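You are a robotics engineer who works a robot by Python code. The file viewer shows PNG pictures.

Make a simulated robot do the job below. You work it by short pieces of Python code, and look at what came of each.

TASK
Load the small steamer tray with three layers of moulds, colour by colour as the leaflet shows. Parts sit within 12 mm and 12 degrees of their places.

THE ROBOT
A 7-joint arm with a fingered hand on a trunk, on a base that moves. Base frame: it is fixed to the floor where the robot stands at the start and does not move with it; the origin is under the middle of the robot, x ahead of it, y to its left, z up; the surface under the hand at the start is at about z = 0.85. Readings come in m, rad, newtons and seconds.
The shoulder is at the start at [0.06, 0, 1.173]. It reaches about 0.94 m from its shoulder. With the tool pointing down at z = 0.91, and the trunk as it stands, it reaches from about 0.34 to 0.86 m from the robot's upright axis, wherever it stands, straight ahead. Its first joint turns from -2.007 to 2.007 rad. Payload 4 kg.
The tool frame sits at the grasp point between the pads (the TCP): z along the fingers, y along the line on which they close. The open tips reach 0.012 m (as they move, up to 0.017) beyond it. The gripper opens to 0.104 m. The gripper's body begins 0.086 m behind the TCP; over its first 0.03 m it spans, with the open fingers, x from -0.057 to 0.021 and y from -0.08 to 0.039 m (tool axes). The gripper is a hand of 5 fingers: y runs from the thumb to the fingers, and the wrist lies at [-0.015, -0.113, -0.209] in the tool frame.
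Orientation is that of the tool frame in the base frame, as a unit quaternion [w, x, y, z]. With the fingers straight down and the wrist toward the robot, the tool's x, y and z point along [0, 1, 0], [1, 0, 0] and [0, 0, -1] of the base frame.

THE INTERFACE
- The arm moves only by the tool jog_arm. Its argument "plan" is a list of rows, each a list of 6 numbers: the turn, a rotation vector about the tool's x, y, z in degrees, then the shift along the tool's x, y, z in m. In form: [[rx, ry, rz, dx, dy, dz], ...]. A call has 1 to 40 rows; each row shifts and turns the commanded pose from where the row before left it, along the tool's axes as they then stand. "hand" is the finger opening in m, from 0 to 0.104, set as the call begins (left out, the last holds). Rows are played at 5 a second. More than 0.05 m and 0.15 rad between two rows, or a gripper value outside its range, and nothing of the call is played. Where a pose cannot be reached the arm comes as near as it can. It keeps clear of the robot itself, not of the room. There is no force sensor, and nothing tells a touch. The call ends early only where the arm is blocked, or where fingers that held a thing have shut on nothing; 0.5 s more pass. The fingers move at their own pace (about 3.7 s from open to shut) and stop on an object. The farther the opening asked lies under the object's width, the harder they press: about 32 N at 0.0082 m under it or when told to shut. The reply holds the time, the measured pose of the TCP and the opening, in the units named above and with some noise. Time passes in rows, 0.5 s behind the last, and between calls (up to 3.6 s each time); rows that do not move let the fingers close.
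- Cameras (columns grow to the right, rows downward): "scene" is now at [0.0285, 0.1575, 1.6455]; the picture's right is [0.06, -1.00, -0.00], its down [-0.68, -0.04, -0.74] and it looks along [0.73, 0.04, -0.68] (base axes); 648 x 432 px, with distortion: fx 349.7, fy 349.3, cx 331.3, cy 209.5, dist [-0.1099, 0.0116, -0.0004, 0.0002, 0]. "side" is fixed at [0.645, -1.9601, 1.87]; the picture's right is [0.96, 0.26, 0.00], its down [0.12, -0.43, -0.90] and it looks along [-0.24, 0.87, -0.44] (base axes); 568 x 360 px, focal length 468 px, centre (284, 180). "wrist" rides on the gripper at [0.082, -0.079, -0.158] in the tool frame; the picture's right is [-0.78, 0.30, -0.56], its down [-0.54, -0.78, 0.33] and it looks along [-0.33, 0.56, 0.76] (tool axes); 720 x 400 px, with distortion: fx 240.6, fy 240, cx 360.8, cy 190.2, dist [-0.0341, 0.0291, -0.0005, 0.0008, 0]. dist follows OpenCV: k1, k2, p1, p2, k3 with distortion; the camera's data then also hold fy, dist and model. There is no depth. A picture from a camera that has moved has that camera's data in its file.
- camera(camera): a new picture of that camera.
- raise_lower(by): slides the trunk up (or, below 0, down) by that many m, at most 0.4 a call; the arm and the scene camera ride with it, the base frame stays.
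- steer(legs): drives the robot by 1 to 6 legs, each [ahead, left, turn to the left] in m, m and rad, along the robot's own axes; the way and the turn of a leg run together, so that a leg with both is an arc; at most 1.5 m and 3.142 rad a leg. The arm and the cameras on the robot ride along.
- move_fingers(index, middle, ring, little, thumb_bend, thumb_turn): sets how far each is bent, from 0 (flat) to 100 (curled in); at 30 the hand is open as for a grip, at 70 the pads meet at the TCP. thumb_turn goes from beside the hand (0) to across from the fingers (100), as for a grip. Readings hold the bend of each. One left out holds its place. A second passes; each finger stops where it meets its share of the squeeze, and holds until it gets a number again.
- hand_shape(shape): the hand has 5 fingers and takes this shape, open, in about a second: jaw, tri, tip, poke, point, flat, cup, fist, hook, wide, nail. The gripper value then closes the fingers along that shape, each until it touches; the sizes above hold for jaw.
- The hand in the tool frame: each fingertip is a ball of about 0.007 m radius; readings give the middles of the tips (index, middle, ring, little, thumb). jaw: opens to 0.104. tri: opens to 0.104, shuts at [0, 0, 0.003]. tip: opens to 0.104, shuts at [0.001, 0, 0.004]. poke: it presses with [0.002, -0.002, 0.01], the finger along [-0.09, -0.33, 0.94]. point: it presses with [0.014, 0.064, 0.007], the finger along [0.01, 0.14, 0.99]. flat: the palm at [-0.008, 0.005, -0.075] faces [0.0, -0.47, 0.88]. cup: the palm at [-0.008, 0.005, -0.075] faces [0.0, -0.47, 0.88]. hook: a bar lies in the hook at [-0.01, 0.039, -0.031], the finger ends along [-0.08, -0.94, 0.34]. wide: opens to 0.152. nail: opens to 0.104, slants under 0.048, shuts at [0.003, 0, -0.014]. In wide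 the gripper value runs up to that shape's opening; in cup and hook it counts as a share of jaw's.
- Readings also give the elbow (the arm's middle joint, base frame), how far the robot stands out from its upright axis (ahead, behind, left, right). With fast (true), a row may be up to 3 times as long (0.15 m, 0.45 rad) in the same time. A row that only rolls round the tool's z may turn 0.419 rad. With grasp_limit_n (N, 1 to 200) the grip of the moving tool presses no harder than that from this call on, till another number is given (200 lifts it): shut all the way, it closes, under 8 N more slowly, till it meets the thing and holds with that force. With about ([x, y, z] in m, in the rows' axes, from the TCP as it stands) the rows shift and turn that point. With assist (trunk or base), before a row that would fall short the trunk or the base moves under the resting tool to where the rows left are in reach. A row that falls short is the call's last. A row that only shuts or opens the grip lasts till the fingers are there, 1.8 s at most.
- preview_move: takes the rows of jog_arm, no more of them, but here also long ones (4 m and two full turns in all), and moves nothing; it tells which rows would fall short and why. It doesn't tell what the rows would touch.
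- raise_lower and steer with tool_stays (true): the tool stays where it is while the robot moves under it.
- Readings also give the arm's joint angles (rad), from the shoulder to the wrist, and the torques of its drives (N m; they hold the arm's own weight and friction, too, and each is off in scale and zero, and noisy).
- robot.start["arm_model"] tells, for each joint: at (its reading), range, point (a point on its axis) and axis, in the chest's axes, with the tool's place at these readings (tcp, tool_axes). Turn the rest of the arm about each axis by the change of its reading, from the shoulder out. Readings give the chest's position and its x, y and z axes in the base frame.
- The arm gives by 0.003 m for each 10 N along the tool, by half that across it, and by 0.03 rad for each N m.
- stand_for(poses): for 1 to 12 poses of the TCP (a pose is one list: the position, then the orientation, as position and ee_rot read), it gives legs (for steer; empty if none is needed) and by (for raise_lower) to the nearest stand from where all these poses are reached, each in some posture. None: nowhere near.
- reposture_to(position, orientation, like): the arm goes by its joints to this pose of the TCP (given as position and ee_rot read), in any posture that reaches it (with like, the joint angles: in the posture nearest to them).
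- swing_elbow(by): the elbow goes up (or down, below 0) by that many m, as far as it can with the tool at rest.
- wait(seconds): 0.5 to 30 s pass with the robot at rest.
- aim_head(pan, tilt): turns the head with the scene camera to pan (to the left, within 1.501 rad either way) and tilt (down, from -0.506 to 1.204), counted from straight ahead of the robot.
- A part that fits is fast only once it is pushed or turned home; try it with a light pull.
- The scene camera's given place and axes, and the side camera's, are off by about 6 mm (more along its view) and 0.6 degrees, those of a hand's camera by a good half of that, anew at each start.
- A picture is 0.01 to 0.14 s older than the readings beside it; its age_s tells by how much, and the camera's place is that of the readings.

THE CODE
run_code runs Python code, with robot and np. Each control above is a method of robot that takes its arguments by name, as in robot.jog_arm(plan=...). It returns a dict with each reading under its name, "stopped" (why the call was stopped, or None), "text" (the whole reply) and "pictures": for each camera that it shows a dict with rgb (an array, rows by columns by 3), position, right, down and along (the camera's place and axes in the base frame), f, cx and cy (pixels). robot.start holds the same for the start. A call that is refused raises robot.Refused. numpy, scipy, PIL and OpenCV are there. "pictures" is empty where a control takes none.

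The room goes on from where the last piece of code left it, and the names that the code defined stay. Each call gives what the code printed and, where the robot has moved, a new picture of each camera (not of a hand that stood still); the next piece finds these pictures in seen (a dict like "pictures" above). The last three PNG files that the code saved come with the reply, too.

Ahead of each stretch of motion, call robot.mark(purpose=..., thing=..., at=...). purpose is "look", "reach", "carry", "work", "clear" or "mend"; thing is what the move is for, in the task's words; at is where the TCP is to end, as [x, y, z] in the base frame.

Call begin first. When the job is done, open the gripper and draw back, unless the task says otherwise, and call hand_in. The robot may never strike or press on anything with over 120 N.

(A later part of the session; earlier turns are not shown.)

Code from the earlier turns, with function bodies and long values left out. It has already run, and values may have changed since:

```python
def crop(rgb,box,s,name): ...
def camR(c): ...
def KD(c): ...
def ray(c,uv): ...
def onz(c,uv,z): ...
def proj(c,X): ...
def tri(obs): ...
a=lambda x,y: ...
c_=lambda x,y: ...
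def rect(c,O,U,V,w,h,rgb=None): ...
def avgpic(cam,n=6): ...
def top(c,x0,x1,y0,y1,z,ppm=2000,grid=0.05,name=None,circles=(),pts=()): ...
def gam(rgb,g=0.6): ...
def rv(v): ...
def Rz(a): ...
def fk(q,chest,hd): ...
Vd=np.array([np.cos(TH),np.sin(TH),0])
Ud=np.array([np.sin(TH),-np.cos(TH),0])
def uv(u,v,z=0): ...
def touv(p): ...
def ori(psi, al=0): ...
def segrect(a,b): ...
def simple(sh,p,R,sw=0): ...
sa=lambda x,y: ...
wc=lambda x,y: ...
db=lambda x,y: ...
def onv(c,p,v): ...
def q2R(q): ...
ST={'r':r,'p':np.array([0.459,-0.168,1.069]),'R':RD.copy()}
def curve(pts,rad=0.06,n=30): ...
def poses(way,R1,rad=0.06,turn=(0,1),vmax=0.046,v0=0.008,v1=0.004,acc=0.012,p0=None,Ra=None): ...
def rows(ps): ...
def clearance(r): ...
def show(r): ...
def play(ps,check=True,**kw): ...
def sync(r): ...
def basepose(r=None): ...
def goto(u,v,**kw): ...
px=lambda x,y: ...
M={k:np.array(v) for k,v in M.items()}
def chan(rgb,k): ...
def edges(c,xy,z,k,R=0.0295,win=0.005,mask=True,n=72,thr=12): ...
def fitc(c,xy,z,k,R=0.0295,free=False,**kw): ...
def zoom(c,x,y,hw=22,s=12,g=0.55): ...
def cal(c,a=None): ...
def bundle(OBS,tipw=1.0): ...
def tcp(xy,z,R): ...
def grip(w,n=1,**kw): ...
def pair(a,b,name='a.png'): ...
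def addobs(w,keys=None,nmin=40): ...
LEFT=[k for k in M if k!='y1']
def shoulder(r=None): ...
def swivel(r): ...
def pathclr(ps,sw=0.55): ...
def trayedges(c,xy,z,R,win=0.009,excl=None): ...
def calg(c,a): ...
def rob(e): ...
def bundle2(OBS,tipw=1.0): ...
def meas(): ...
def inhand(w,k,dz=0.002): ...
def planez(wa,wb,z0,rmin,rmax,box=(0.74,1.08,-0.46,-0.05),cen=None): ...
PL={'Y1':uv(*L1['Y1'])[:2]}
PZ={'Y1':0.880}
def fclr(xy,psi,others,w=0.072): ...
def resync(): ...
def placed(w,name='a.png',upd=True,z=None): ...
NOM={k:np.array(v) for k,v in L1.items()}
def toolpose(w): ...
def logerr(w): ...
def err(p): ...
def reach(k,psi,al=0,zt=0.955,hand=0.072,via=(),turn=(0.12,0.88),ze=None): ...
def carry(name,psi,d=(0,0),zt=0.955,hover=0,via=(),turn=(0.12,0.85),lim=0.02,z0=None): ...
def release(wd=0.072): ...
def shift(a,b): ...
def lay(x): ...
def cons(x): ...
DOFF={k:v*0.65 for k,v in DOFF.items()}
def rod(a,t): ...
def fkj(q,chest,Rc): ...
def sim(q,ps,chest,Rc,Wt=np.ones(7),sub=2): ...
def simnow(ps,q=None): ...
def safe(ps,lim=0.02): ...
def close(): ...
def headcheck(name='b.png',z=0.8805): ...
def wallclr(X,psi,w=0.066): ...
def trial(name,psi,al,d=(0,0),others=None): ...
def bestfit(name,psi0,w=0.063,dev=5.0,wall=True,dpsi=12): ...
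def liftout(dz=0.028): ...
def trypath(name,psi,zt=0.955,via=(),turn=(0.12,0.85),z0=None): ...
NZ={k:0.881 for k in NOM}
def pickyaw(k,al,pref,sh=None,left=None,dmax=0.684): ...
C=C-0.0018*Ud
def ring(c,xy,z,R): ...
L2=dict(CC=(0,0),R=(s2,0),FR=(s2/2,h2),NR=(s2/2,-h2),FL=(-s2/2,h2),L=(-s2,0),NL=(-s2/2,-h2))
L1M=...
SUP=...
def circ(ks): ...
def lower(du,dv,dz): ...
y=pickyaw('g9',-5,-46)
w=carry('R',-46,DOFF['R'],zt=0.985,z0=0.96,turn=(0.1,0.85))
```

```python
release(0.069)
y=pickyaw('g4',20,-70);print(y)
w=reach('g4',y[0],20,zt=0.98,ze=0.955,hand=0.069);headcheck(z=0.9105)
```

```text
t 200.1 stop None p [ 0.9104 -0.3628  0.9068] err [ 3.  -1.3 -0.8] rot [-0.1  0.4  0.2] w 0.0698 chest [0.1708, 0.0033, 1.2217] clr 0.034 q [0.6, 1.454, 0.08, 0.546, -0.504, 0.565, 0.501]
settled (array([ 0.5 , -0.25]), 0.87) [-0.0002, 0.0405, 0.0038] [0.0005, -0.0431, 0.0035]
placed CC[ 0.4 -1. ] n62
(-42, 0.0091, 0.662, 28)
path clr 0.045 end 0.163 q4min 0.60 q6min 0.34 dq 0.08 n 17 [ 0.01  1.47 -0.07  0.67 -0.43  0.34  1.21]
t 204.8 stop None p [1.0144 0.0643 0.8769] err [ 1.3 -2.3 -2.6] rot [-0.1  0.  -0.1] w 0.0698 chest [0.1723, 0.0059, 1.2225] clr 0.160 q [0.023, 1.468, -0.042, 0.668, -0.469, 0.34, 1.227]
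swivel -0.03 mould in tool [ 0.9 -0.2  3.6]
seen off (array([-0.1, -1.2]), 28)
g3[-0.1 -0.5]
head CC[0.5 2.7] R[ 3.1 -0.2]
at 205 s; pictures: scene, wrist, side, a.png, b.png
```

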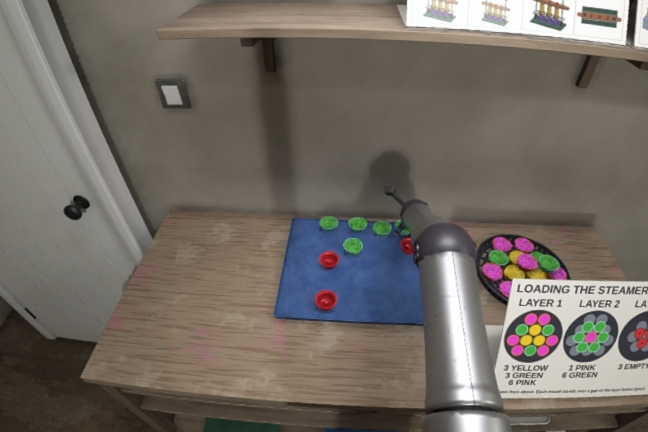

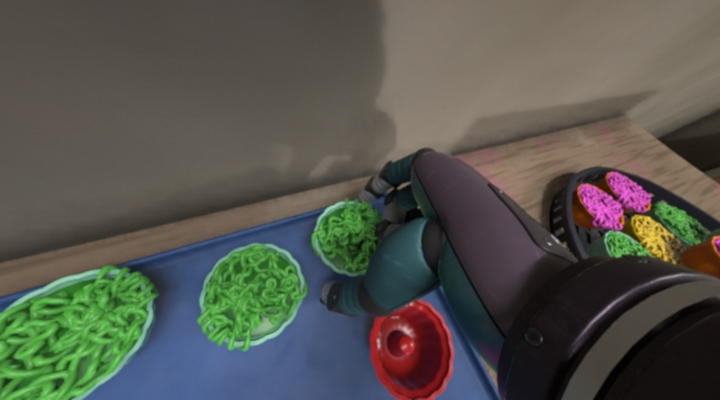

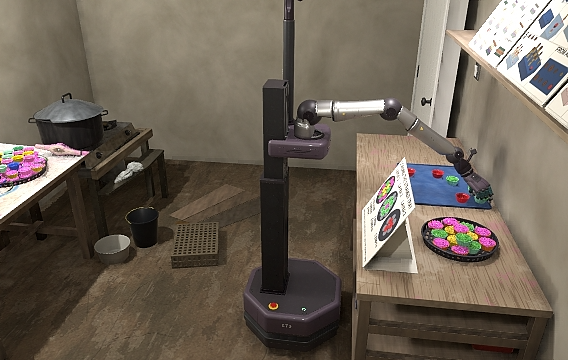

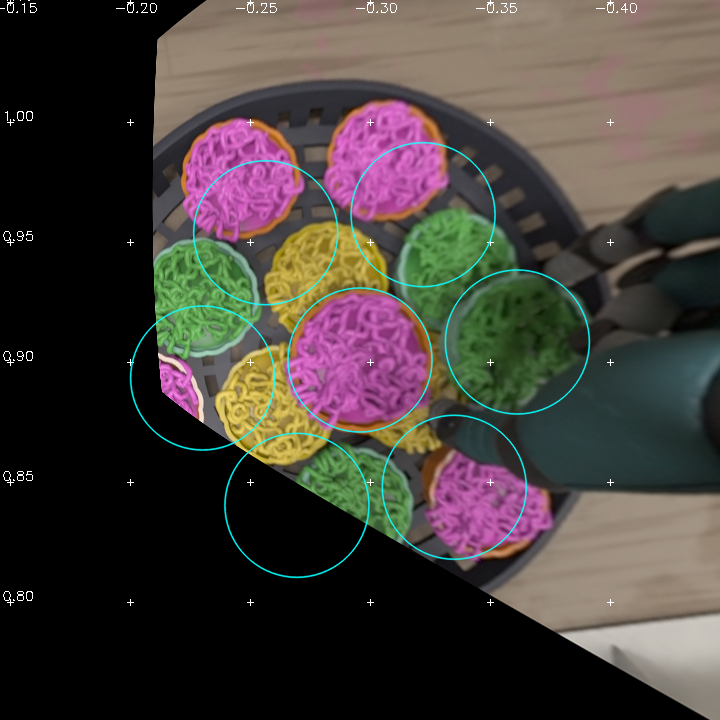

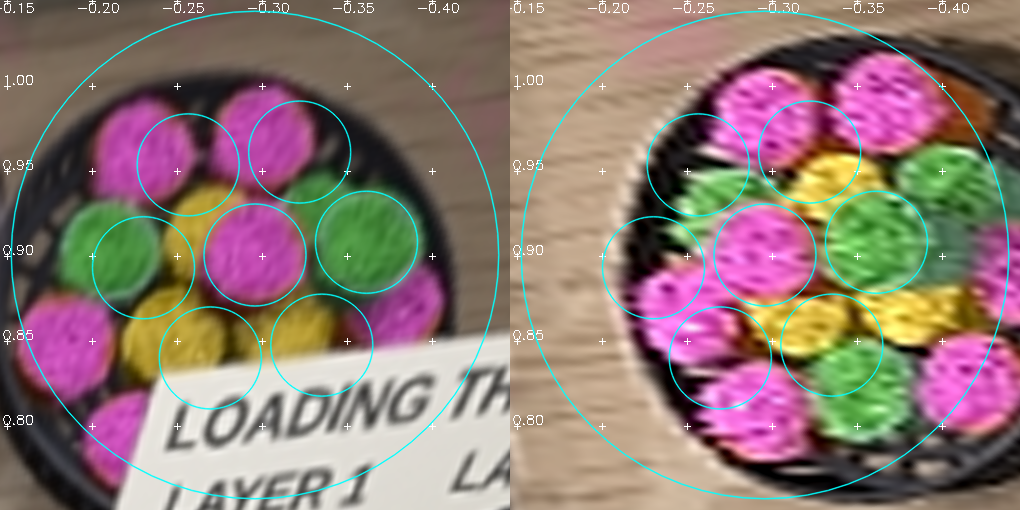

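```python
for k in L2: NZ[k]=0.911
close();ST['off'][1]-=0.0003
w=carry('FR',-73,(0,0.5),zt=0.985,z0=0.96,turn=(0.12,0.85));placed(w,z=0.881,upd=False,name=None);placed(w,z=0.911)
```

```text
t 206.4 stop None p [1.0144 0.0642 0.8768] err [ 1.3 -2.4 -2.7] rot [-0.1  0.  -0.1] w 0.0486 chest [0.1724, 0.0059, 1.2225] clr 0.160 q [0.023, 1.468, -0.042, 0.668, -0.469, 0.34, 1.227]
shift [-0.75  1.  ] 0.94 off [ 3.4 -0.9 -2.8] [0.0001, 0.0295, 0.0041] [-0.0001, -0.0337, 0.0029]
finger room 0.0077 gap [0.0071 0.0086]
path clr 0.032 end 0.032 q4min 0.58 q6min 0.34 dq 0.07 n 17 [ 0.5   1.47 -0.08  0.58 -0.38  0.44  1.19]
t 211.0 stop None p [ 0.9614 -0.3245  0.9062] err [ 3.  -2.  -1.3] rot [-0.1  0.3  0.1] w 0.0484 chest [0.1704, 0.0031, 1.223] clr 0.029 q [0.499, 1.484, -0.093, 0.541, -0.349, 0.463, 1.173]
swivel -0.09 slip (array([ 0.  , -0.75]), 0.82) mould off target [-0.1  0.7 -0.5]
placed Y1[-2.8 -0.8] n44 Y2[ 2.5 -0.5] n33 G1[-1.4 -0.8] n39 P2[ 1.1 -0.3] n63 P1[-7.  -0.9] n72
placed CC[-1.6 -0.4] n36
at 211 s; pictures: scene, wrist, side, a.png
```

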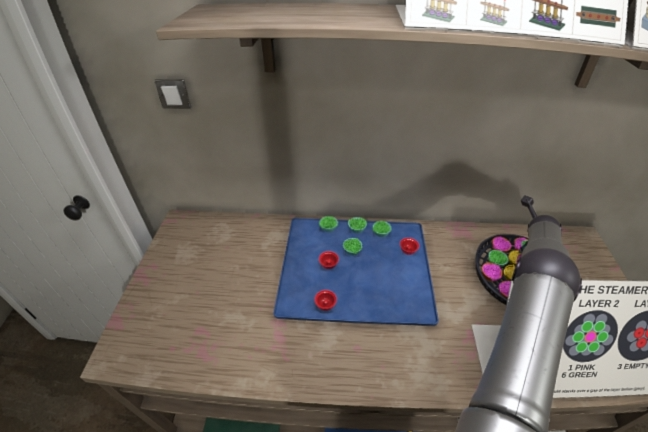

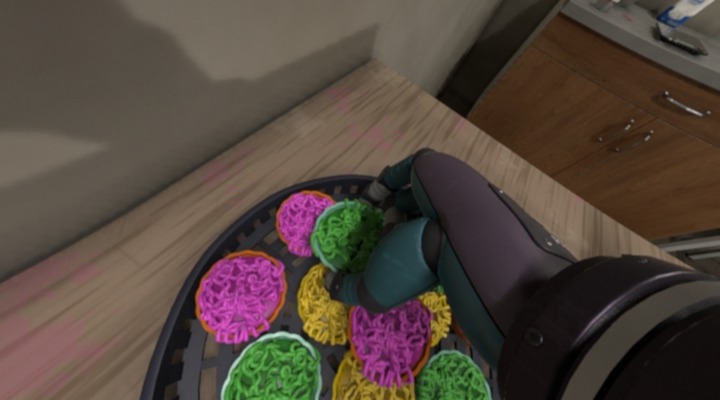

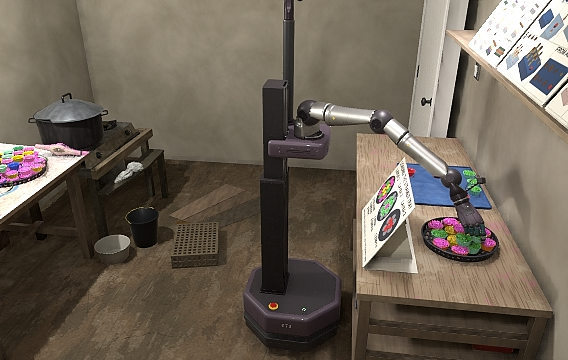

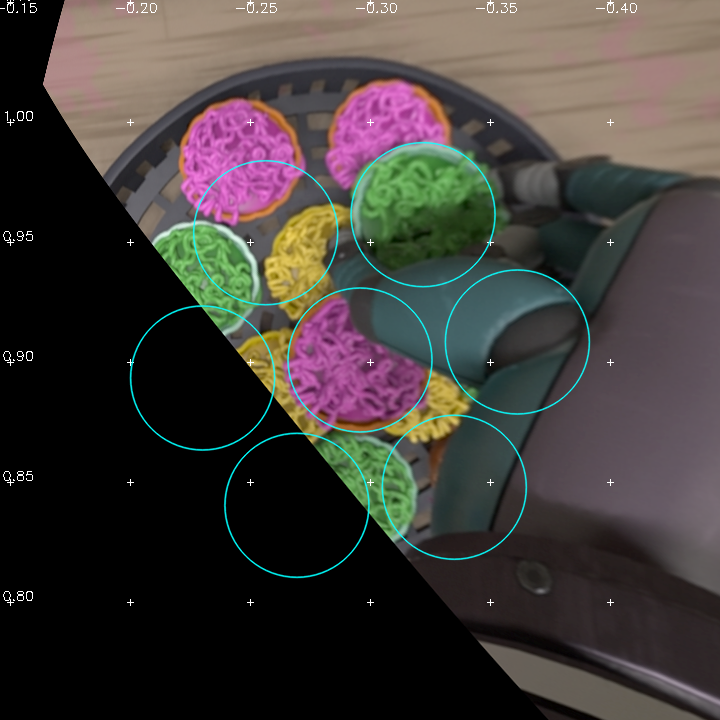

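```python
release(0.067)
dC=-0.0012*Ud-0.0007*Vd;C=C+dC
for k in L1M: PL[k]=PL[k]+dC[:2]
for k in LEFT: M[k]=M[k]+[0,-0.0008]
y=pickyaw('g5',3,-90);print(y)
w=reach('g5',y[0],3,zt=0.98,ze=0.955,hand=0.067);headcheck(z=0.911)
```

```text
t 212.5 stop None p [ 0.9615 -0.3242  0.906 ] err [ 3.1 -1.7 -1.5] rot [-0.   0.3  0.2] w 0.0686 chest [0.1705, 0.0031, 1.223] clr 0.029 q [0.499, 1.484, -0.093, 0.543, -0.349, 0.463, 1.173]
settled (array([0.25, 0.  ]), 0.96) [-0.0002, 0.0408, 0.004] [-0.0007, -0.0426, 0.0026]
placed CC[ 0.2 -0.7] n36 FR[ 0.3 -0. ] n29
(-70, 0.0123, 0.681, 74)
path clr 0.042 end 0.324 q4min 0.46 q6min 0.43 dq 0.13 n 19 [-0.43  1.55 -0.31  0.46 -0.37  1.16  1.81]
t 217.7 stop None p [0.9006 0.2189 0.879 ] err [ 1.6 -2.4 -1.1] rot [-0.2  0.  -0.2] w 0.0686 chest [0.1711, 0.0051, 1.2226] clr 0.322 q [-0.422, 1.539, -0.305, 0.48, -0.38, 1.147, 1.815]
swivel -0.30 mould in tool [ 0.1 -1.1  3.2]
seen off (array([-0.4,  1.3]), 25)
g1[-0.4 -0.8] g2[ 0.  -0.6] g3[-0.3 -0.6] r3[-0.2  0.2]
head CC[1.7 2.6] R[3.6 0.6] FR[1.3 2.1]
at 218 s; pictures: scene, wrist, side, a.png, b.png
```

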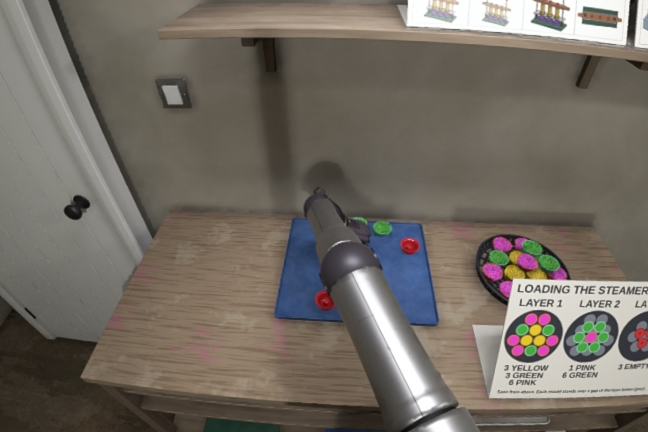

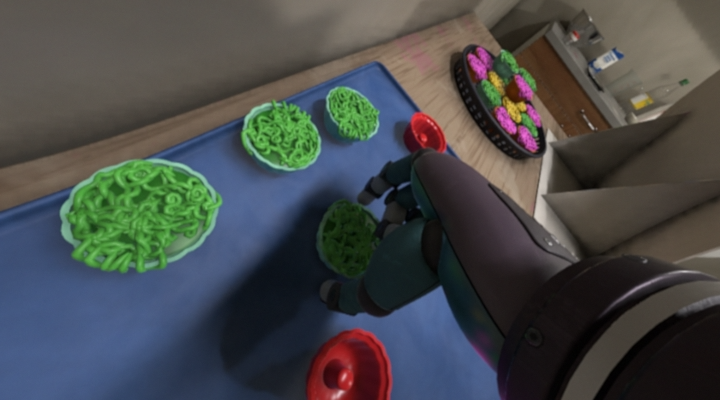

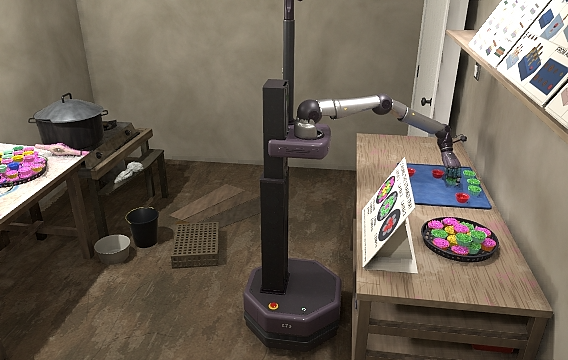

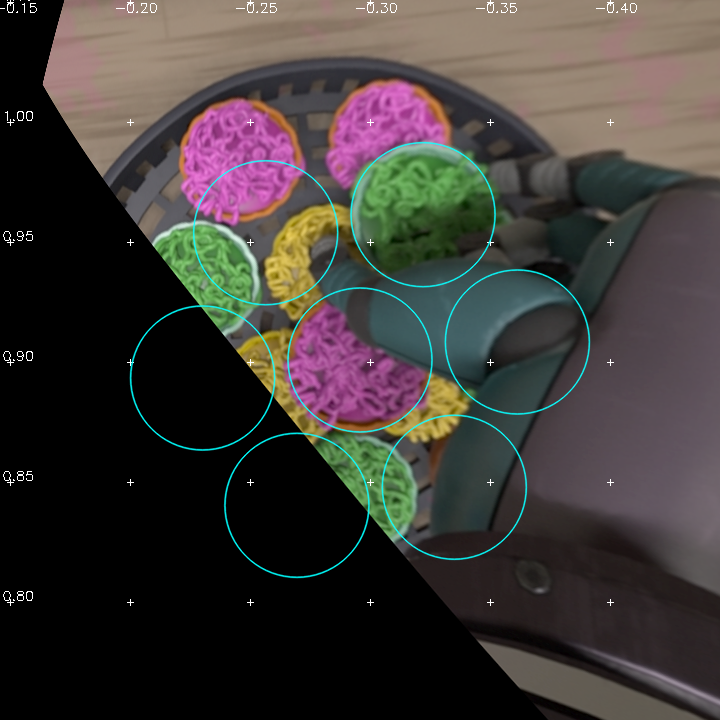

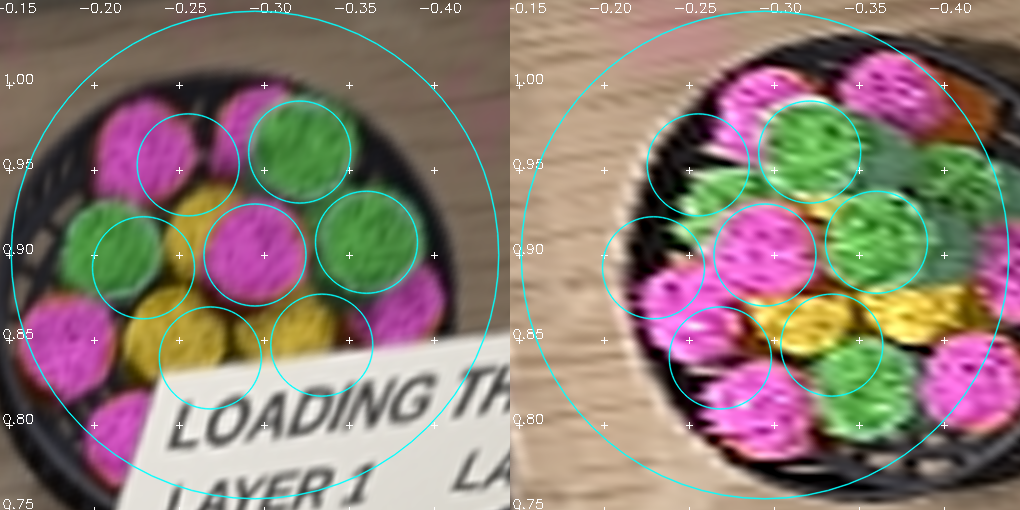

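```python
close();ST['off'][1]-=0.0003
w=carry('NR',-90,(3.3,-0.5),zt=0.985,z0=0.96,turn=(0.25,0.85));placed(w,z=0.881,upd=False,name=None);placed(w,z=0.911)
```

```text
t 219.3 stop None p [0.8991 0.2195 0.8787] err [ 0.1 -1.8 -1.4] rot [-0.2  0.  -0.2] w 0.0491 chest [0.1711, 0.0051, 1.2226] clr 0.324 q [-0.424, 1.538, -0.305, 0.487, -0.38, 1.143, 1.817]
shift [-0.75 -0.25] 0.85 off [ 0.9 -0.8 -3.3] [0.0009, 0.03, 0.0043] [0.0, -0.0338, 0.0031]
finger room 0.0188 gap [0.0049 0.0071 0.0561]
path clr 0.051 end 0.051 q4min 0.51 q6min 0.67 dq 0.17 n 21 [ 0.35  1.32 -0.37  0.89 -0.35  0.67  1.45]
t 224.7 stop None p [ 0.8469 -0.3382  0.9041] err [ 3.  -1.7 -3.7] rot [-0.3  0.2  0.1] w 0.0466 chest [0.1712, 0.0045, 1.2225] clr 0.050 q [0.347, 1.332, -0.368, 0.876, -0.36, 0.672, 1.454]
swivel -0.34 slip (array([ 3.5, -2.5]), 0.82) mould off target [ 0.1  0.4 -3.2]
placed Y1[ 0.2 -0. ] n63 Y2[ 2.2 -0.2] n63 Y3[0.9 1.5] n49 G2[-0.4 -1.9] n58 G1[1.2 0.5] n40 G3[0.9 2.4] n41 P2[3.8 0.1] n68 P1[-4.7  0.2] n37 P4[3.1 5.6] n60 P5[ 3.6 -3.7] n37
placed CC[2.5 0.7] n71 R[ 4.2 -0.5] n72 FR[2.8 1.2] n71
at 225 s; pictures: scene, wrist, side, a.png
```

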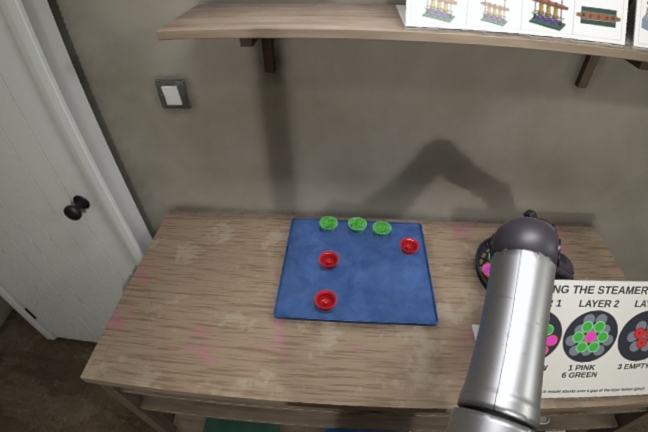

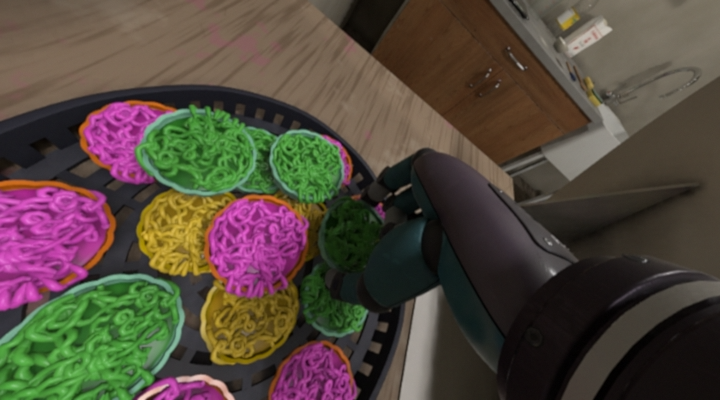

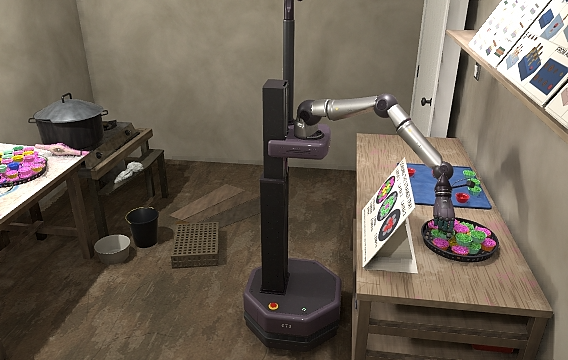

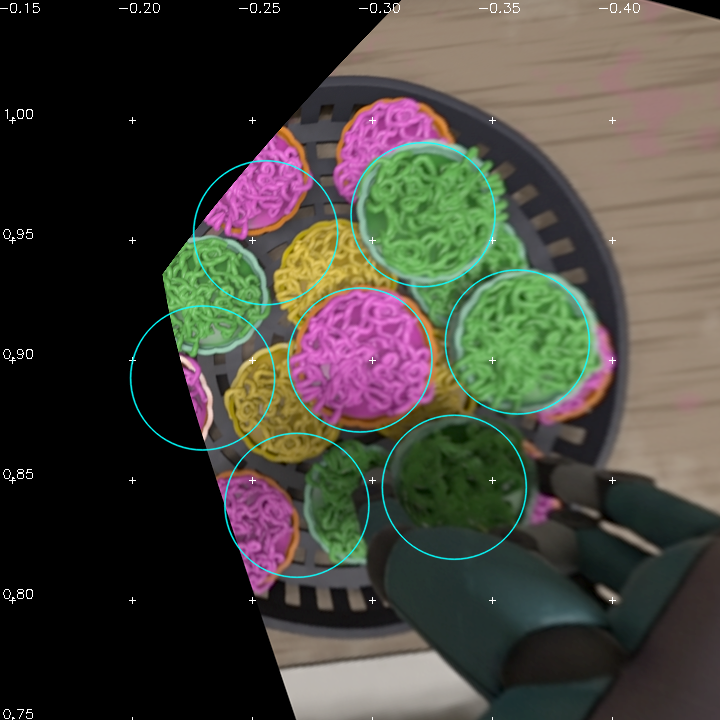

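```python
release(0.072)
y=pickyaw('g3',15,-47);print(y)
w=reach('g3',y[0],15,zt=0.98,ze=0.955,hand=0.072,turn=(0.2,0.88));headcheck(z=0.911)
```

```text
t 226.3 stop None p [ 0.8469 -0.3383  0.9046] err [ 3.  -1.8 -3.2] rot [-0.3  0.2  0.1] w 0.0728 chest [0.1711, 0.0045, 1.2226] clr 0.049 q [0.349, 1.332, -0.368, 0.876, -0.36, 0.672, 1.452]
settled (array([-2.  ,  0.75]), 0.8) [-0.0002, 0.0443, 0.0035] [0.0004, -0.0439, 0.0035]
placed CC[2.5 0.7] n71 R[ 4.2 -0.5] n72 FR[2.8 1.1] n72 NR[ 0.9 -0. ] n24
(-48, 0.0234, 0.666, 41)
path clr 0.060 end 0.236 q4min 0.63 q6min 0.51 dq 0.09 n 18 [-0.19  1.48 -0.22  0.63 -0.45  0.54  1.48]
t 231.1 stop None p [0.9937 0.1363 0.8778] err [ 1.5 -1.5 -2.7] rot [ 0.1  0.3 -0. ] w 0.0728 chest [0.1715, 0.0057, 1.2218] clr 0.231 q [-0.178, 1.478, -0.192, 0.628, -0.476, 0.548, 1.485]
swivel -0.17 mould in tool [-0.6 -1.   3.5]
seen off (array([ 0.5, -0.6]), 28)
g2[ 1.1 -0.2]
head CC[1.7 3. ] R[4.  1.1] FR[1.6 2.8] NR[3.1 1.6]
at 231 s; pictures: scene, wrist, side, a.png, b.png
```

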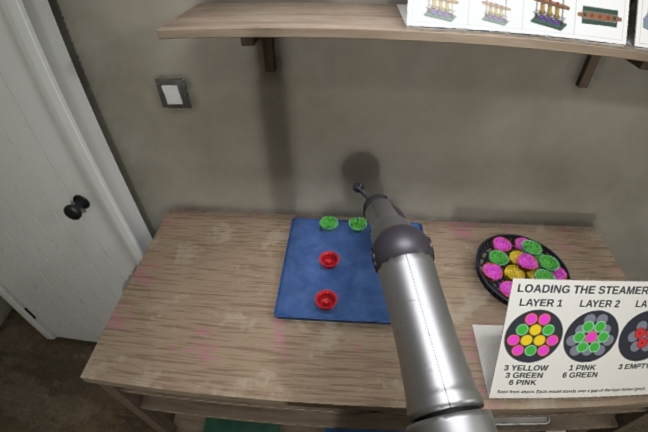

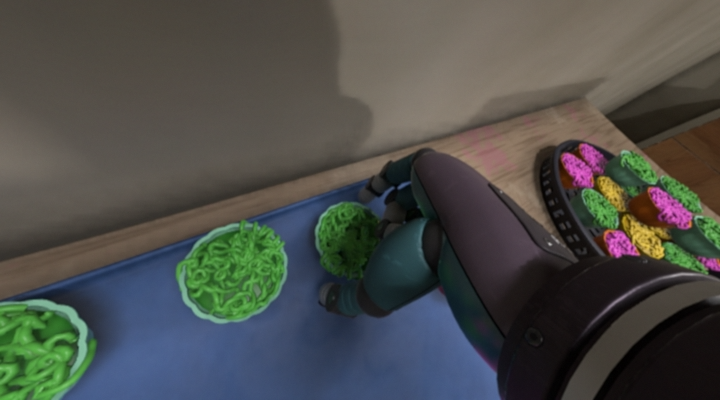

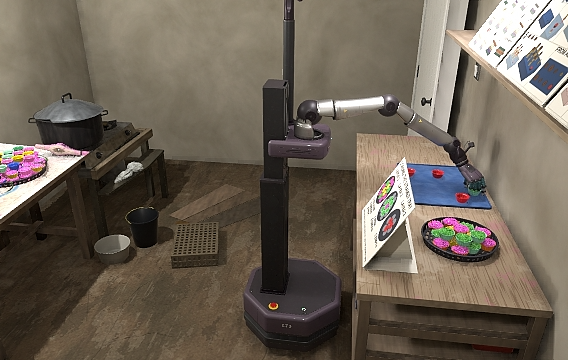

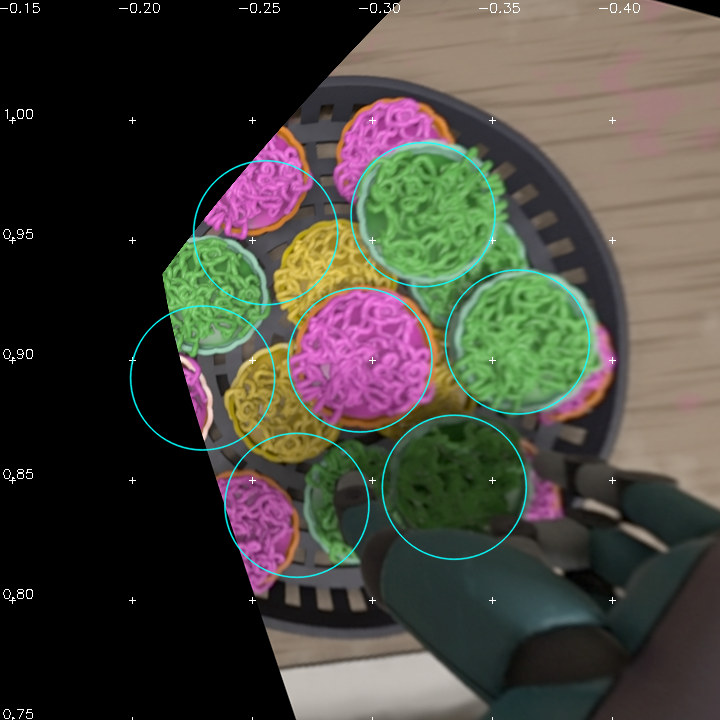

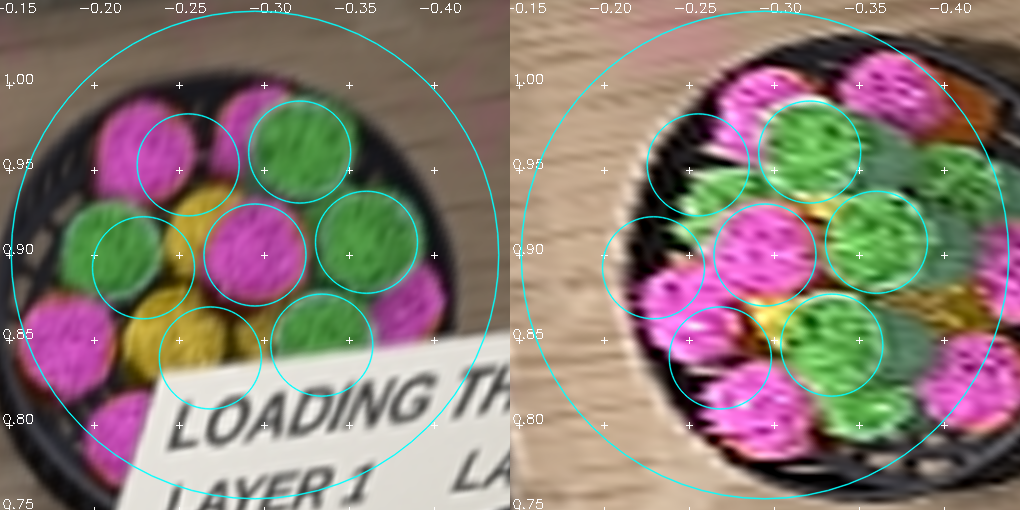

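```python
close();ST['off'][1]-=0.0003;ST['off'][2]+=0.0008
w=carry('FL',-45,(0.5,1.3),zt=0.985,z0=0.96,turn=(0.15,0.85));placed(w,z=0.881,upd=False,name=None);placed(w,z=0.911)
```

```text
t 233.0 stop None p [0.994  0.136  0.8776] err [ 1.8 -1.8 -2.9] rot [ 0.1  0.3 -0. ] w 0.0496 chest [0.1716, 0.0057, 1.2218] clr 0.233 q [-0.176, 1.48, -0.192, 0.627, -0.475, 0.548, 1.485]
shift [-0.5   0.25] 0.92 off [ 1.7 -1.  -2.9] [-0.0003, 0.0296, 0.0043] [0.0007, -0.0342, 0.0028]
finger room 0.0096 gap [0.0075 0.0083 0.0584]
path clr 0.036 end 0.036 q4min 0.66 q6min 0.35 dq 0.12 n 17 [ 0.63  1.39  0.31  0.74 -0.47  0.36  0.58]
t 237.6 stop None p [ 0.955  -0.2576  0.9074] err [ 2.3 -1.5 -1.6] rot [-0.   0.   0.4] w 0.0495 chest [0.1714, 0.0034, 1.2219] clr 0.035 q [0.621, 1.398, 0.297, 0.728, -0.438, 0.36, 0.552]
swivel 0.29 slip (array([ 0.  , -0.25]), 0.78) mould off target [-0.4  0.4 -1.7]
placed Y2[0.8 0.2] n43 G1[-0.2  0. ] n50 G3[-1.8  2. ] n30 P1[-6.2 -0.2] n63 P3[-0.8  3.9] n39
placed
at 238 s; pictures: scene, wrist, side, a.png
```

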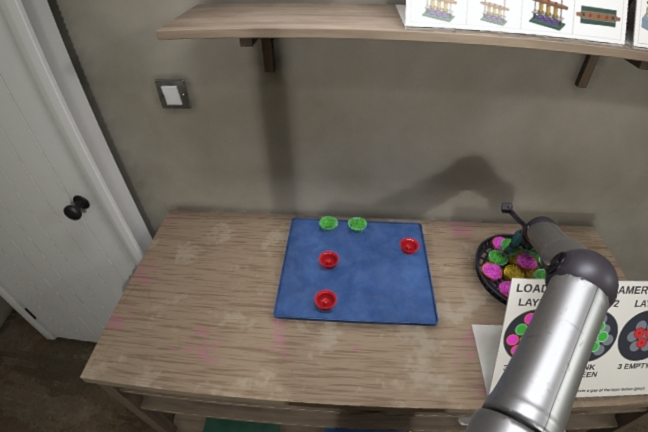

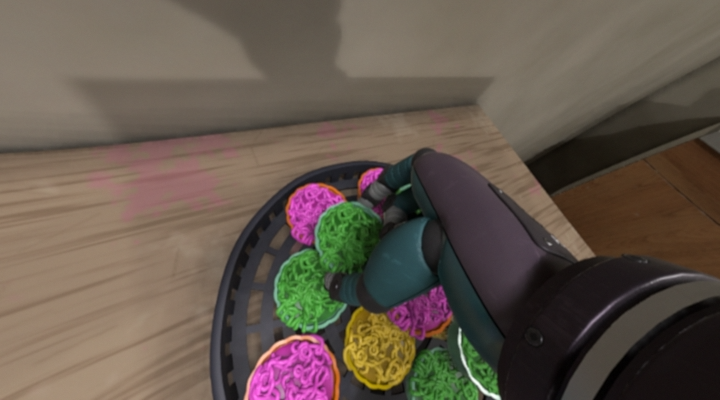

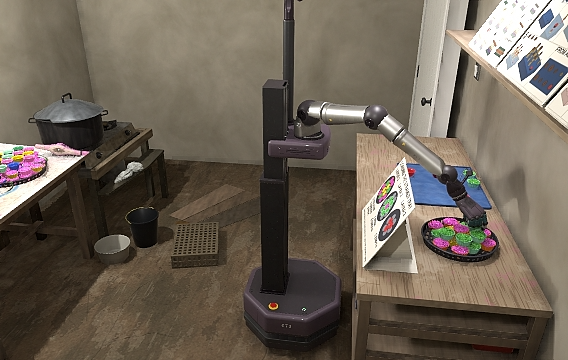

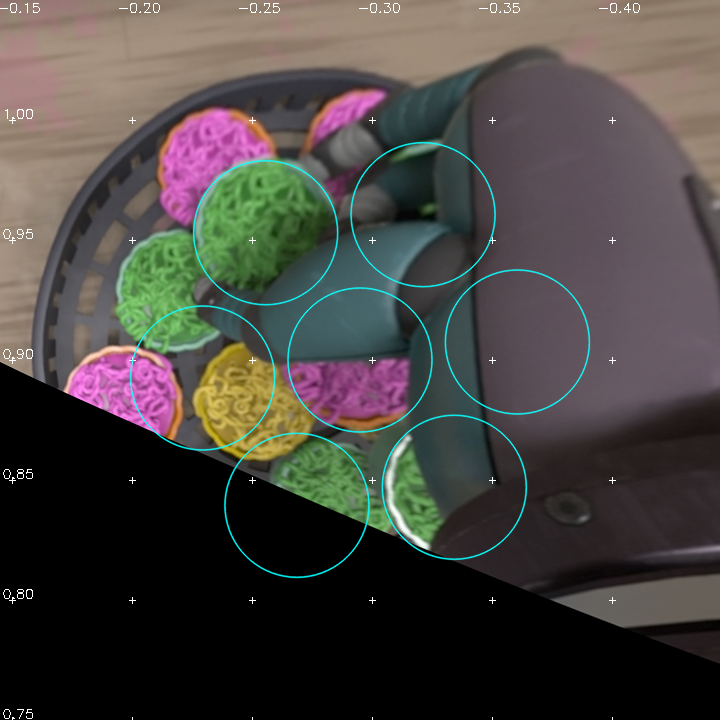

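```python
release(0.068)
y=pickyaw('g1',24,-38);print(y)
w=reach('g1',y[0],24,zt=0.98,ze=0.955,hand=0.068);headcheck(z=0.911)
```

```text
t 239.0 stop None p [ 0.9549 -0.2574  0.9072] err [ 2.2 -1.3 -1.8] rot [-0.   0.   0.4] w 0.0703 chest [0.1714, 0.0034, 1.2219] clr 0.035 q [0.621, 1.398, 0.297, 0.73, -0.438, 0.358, 0.553]
settled (array([ 0.  , -0.25]), 0.96) [0.0004, 0.0404, 0.0047] [-0.0006, -0.0423, 0.0029]
placed FL[1.  1.5] n28
(-38, 0.0357, 0.682, 35)
path clr 0.047 end 0.301 q4min 0.45 q6min 0.25 dq 0.12 n 19 [-0.37  1.58 -0.25  0.45 -0.35  0.49  1.52]
t 244.1 stop None p [0.9829 0.3076 0.8761] err [ 0.4 -2.9 -3.8] rot [-0.1  0.4 -0.2] w 0.0703 chest [0.1706, 0.0061, 1.2233] clr 0.298 q [-0.36, 1.585, -0.227, 0.454, -0.374, 0.492, 1.518]
swivel -0.23 mould in tool [1.6 0.3 3.3]
seen off (array([-1. ,  0.1]), 29)
r3[-1.5 -0.2]
head CC[2.3 2.6] R[3.6 1. ] FR[2.  2.5] NR[3.1 1.5] FL[1.3 2.9]
at 244 s; pictures: scene, wrist, side, a.png, b.png
```

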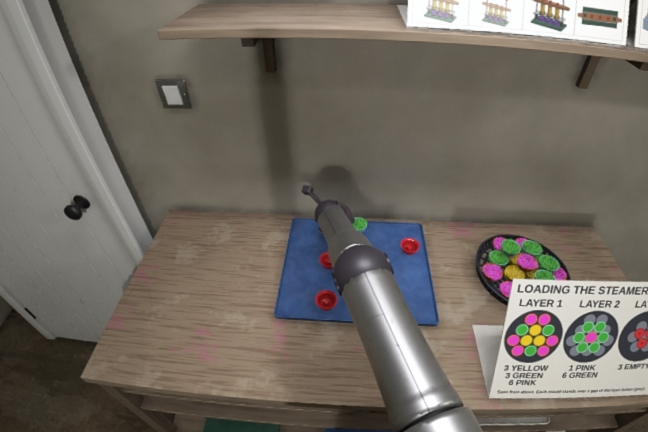

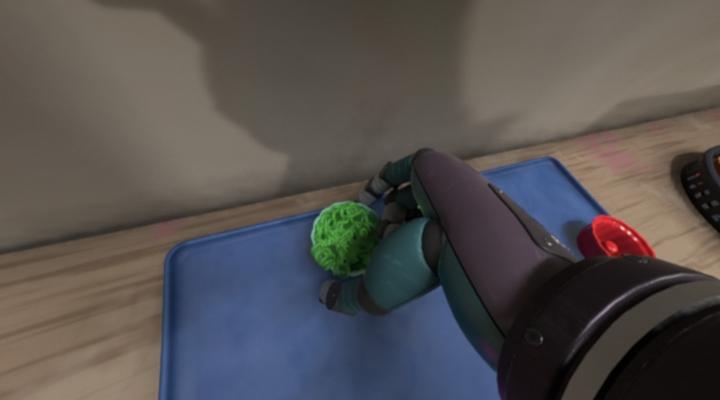

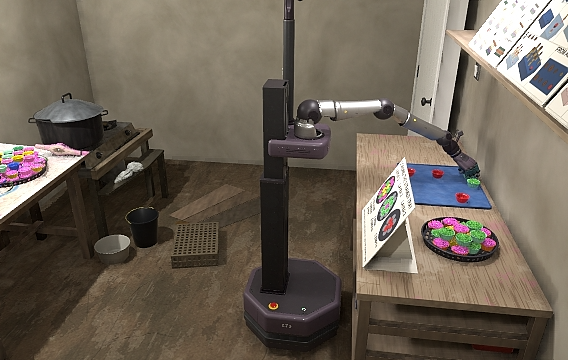

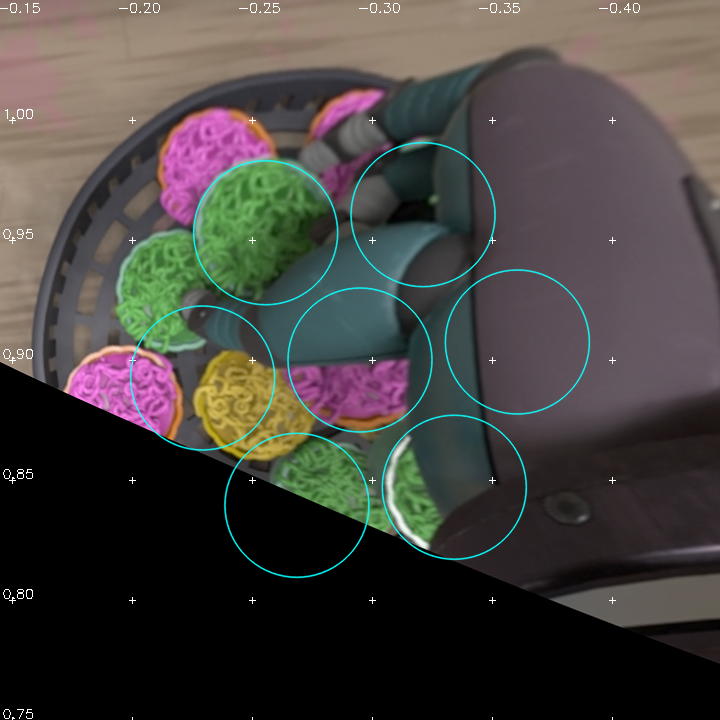

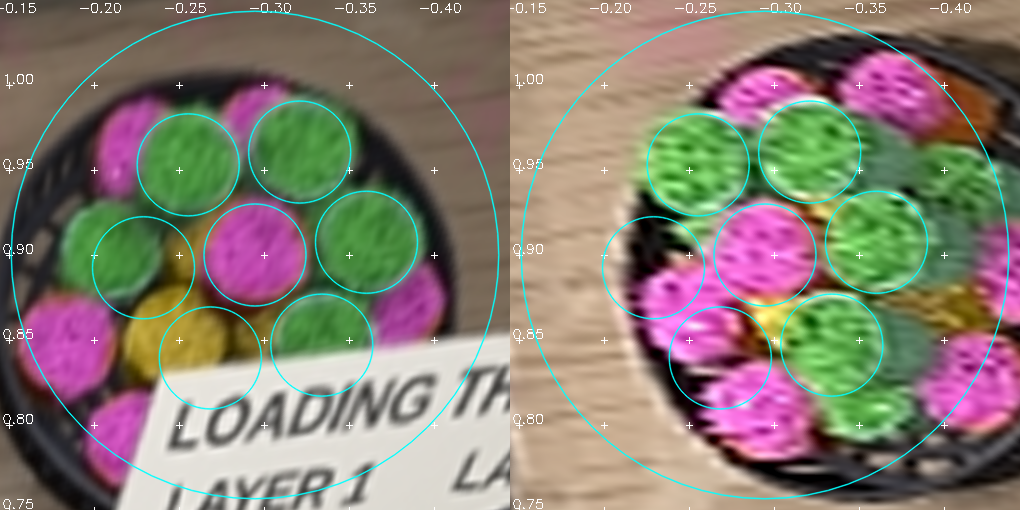

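```python
M['g1']+=[-0.0005,0]
close();ST['off'][1]-=0.0002;ST['off'][2]+=0.0006
w=carry('L',-136,(0.3,2.8),zt=0.98,z0=0.955,via=[uv(-0.36,0.02,0.975)],turn=(0.12,0.86));placed(w,z=0.881,upd=False,name=None);placed(w,z=0.911)
```

```text
t 246.0 stop None p [0.983  0.3076 0.8761] err [ 0.5 -2.9 -3.8] rot [-0.1  0.4 -0.2] w 0.0483 chest [0.1706, 0.0062, 1.2233] clr 0.298 q [-0.36, 1.585, -0.227, 0.454, -0.374, 0.492, 1.518]
shift [0. 1.] 0.91 off [ 3.6 -0.9 -3. ] [-0.0003, 0.0289, 0.0044] [0.0006, -0.035, 0.0033]
finger room 0.0089 gap [0.0042 0.0082 0.0557]
path clr 0.100 end 0.100 q4min 0.48 q6min 0.36 dq 0.22 n 23 [ 0.07  1.57 -0.72  0.53 -0.02  1.21  2.39]
t 251.4 stop None p [ 0.8923 -0.2296  0.9076] err [ 1.7 -2.6 -0.9] rot [-0.1  0.2  0.3] w 0.0479 chest [0.1716, 0.0041, 1.2225] clr 0.098 q [0.075, 1.567, -0.724, 0.524, -0.016, 1.204, 2.382]
swivel -0.76 slip (array([ 0., -1.]), 0.76) mould off target [ 0.  -0.7  0.9]
placed Y1[1.  0.8] n56 Y2[4.  0.1] n36 Y3[-3.   4.8] n55 G2[ 1.6 -2.1] n62 G1[1.6 0.2] n53 G3[1.7 1.3] n22 P2[4.6 1.3] n62 P1[-3.8  0.4] n67 P4[-0.1  3. ] n44 P6[4.1 0.8] n48
placed CC[3.8 0.3] n68 R[ 6.2 -1.1] n71 FR[3.9 1.1] n65 NR[ 4.7 -0.9] n72 FL[2.7 1.5] n71
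at 251 s; pictures: scene, wrist, side, a.png
```

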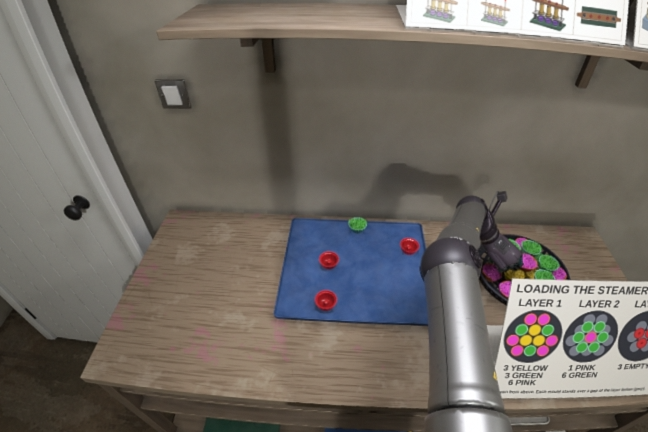

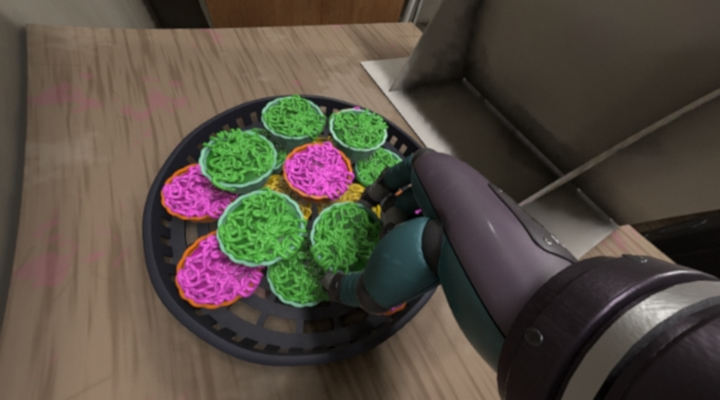

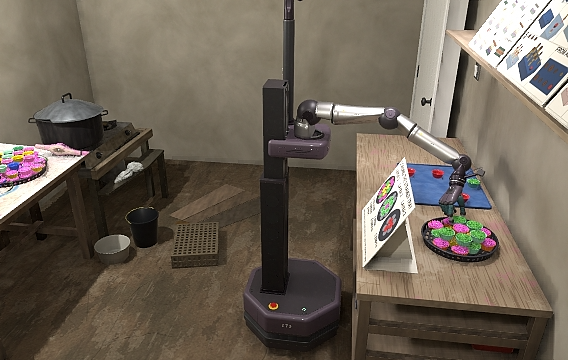

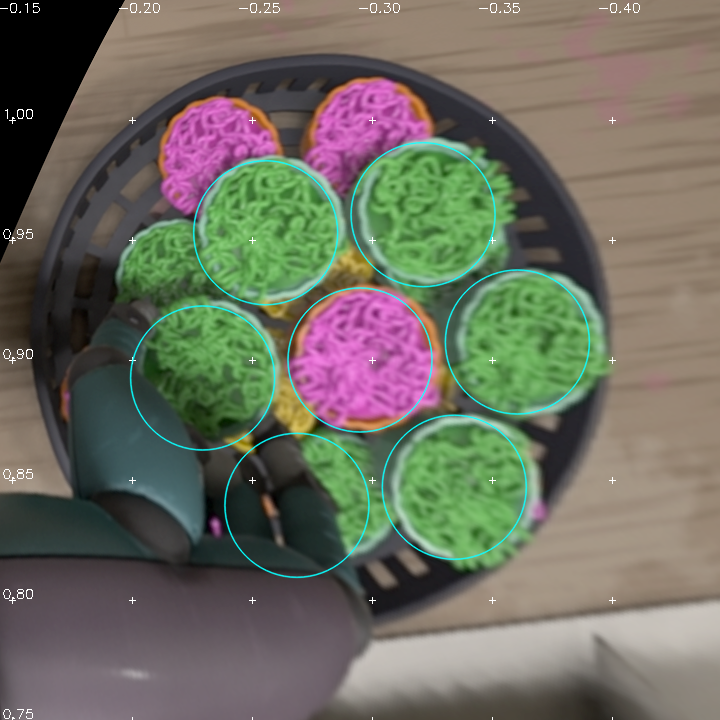

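```python
release(0.067)
y=pickyaw('g2',17,-45);print(y)
w=reach('g2',y[0],17,zt=0.98,ze=0.955,hand=0.067,via=[uv(-0.3,0.03,0.975)],turn=(0.14,0.86));headcheck(z=0.911)
L2M=dict(CC=(2,0.3),R=(4,-1),FR=(2.2,0.9),NR=(2.8,-1),FL=(1.1,1.3),L=(0,2.2))
for k in L2M: PL[k]=uv(*(NOM[k]+np.array(L2M[k])/1000))[:2]
print(np.round((circ(SUP['NL'])[0]-NOM['NL'])*1000,1));bestfit('NL',-120,dev=4.5)
```

```text
t 252.9 stop None p [ 0.8935 -0.229   0.9075] err [ 2.9 -2.  -1. ] rot [-0.1  0.2  0.3] w 0.0711 chest [0.1715, 0.0042, 1.2225] clr 0.098 q [0.075, 1.569, -0.724, 0.52, -0.016, 1.208, 2.382]
settled (array([0.25, 0.5 ]), 0.95) [-0.0002, 0.0406, 0.0048] [-0.0003, -0.0416, 0.0029]
placed CC[3.7 0.7] n70 R[ 5.7 -0.7] n70 FR[3.7 1.3] n71 NR[4.5 0. ] n72 FL[2.9 1.5] n71 L[0.9 3.4] n30
(-46, 0.05, 0.683, 43)
path clr 0.106 end 0.273 q4min 0.45 q6min 0.51 dq 0.17 n 20 [-0.29  1.57 -0.31  0.45 -0.3   0.63  1.48]
t 258.2 stop None p [0.9969 0.2174 0.8792] err [ 2.  -0.5 -1.9] rot [-0.5  0.1  0.2] w 0.071 chest [0.1711, 0.0059, 1.2217] clr 0.272 q [-0.29, 1.58, -0.316, 0.436, -0.291, 0.635, 1.466]
swivel -0.31 mould in tool [-0.1 -1.7  3.4]
seen off (array([ 0.1, -1.1]), 28)

head CC[1.9 2.7] R[4.  0.7] FR[1.7 2.3] NR[3.1 1.6] FL[1.1 2.8] L[-0.5  3.8]
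[-0.6 -0.4]
NL [-2.  -2.9  1.2  4.6]
at 258 s; pictures: scene, wrist, side, a.png, b.png
```

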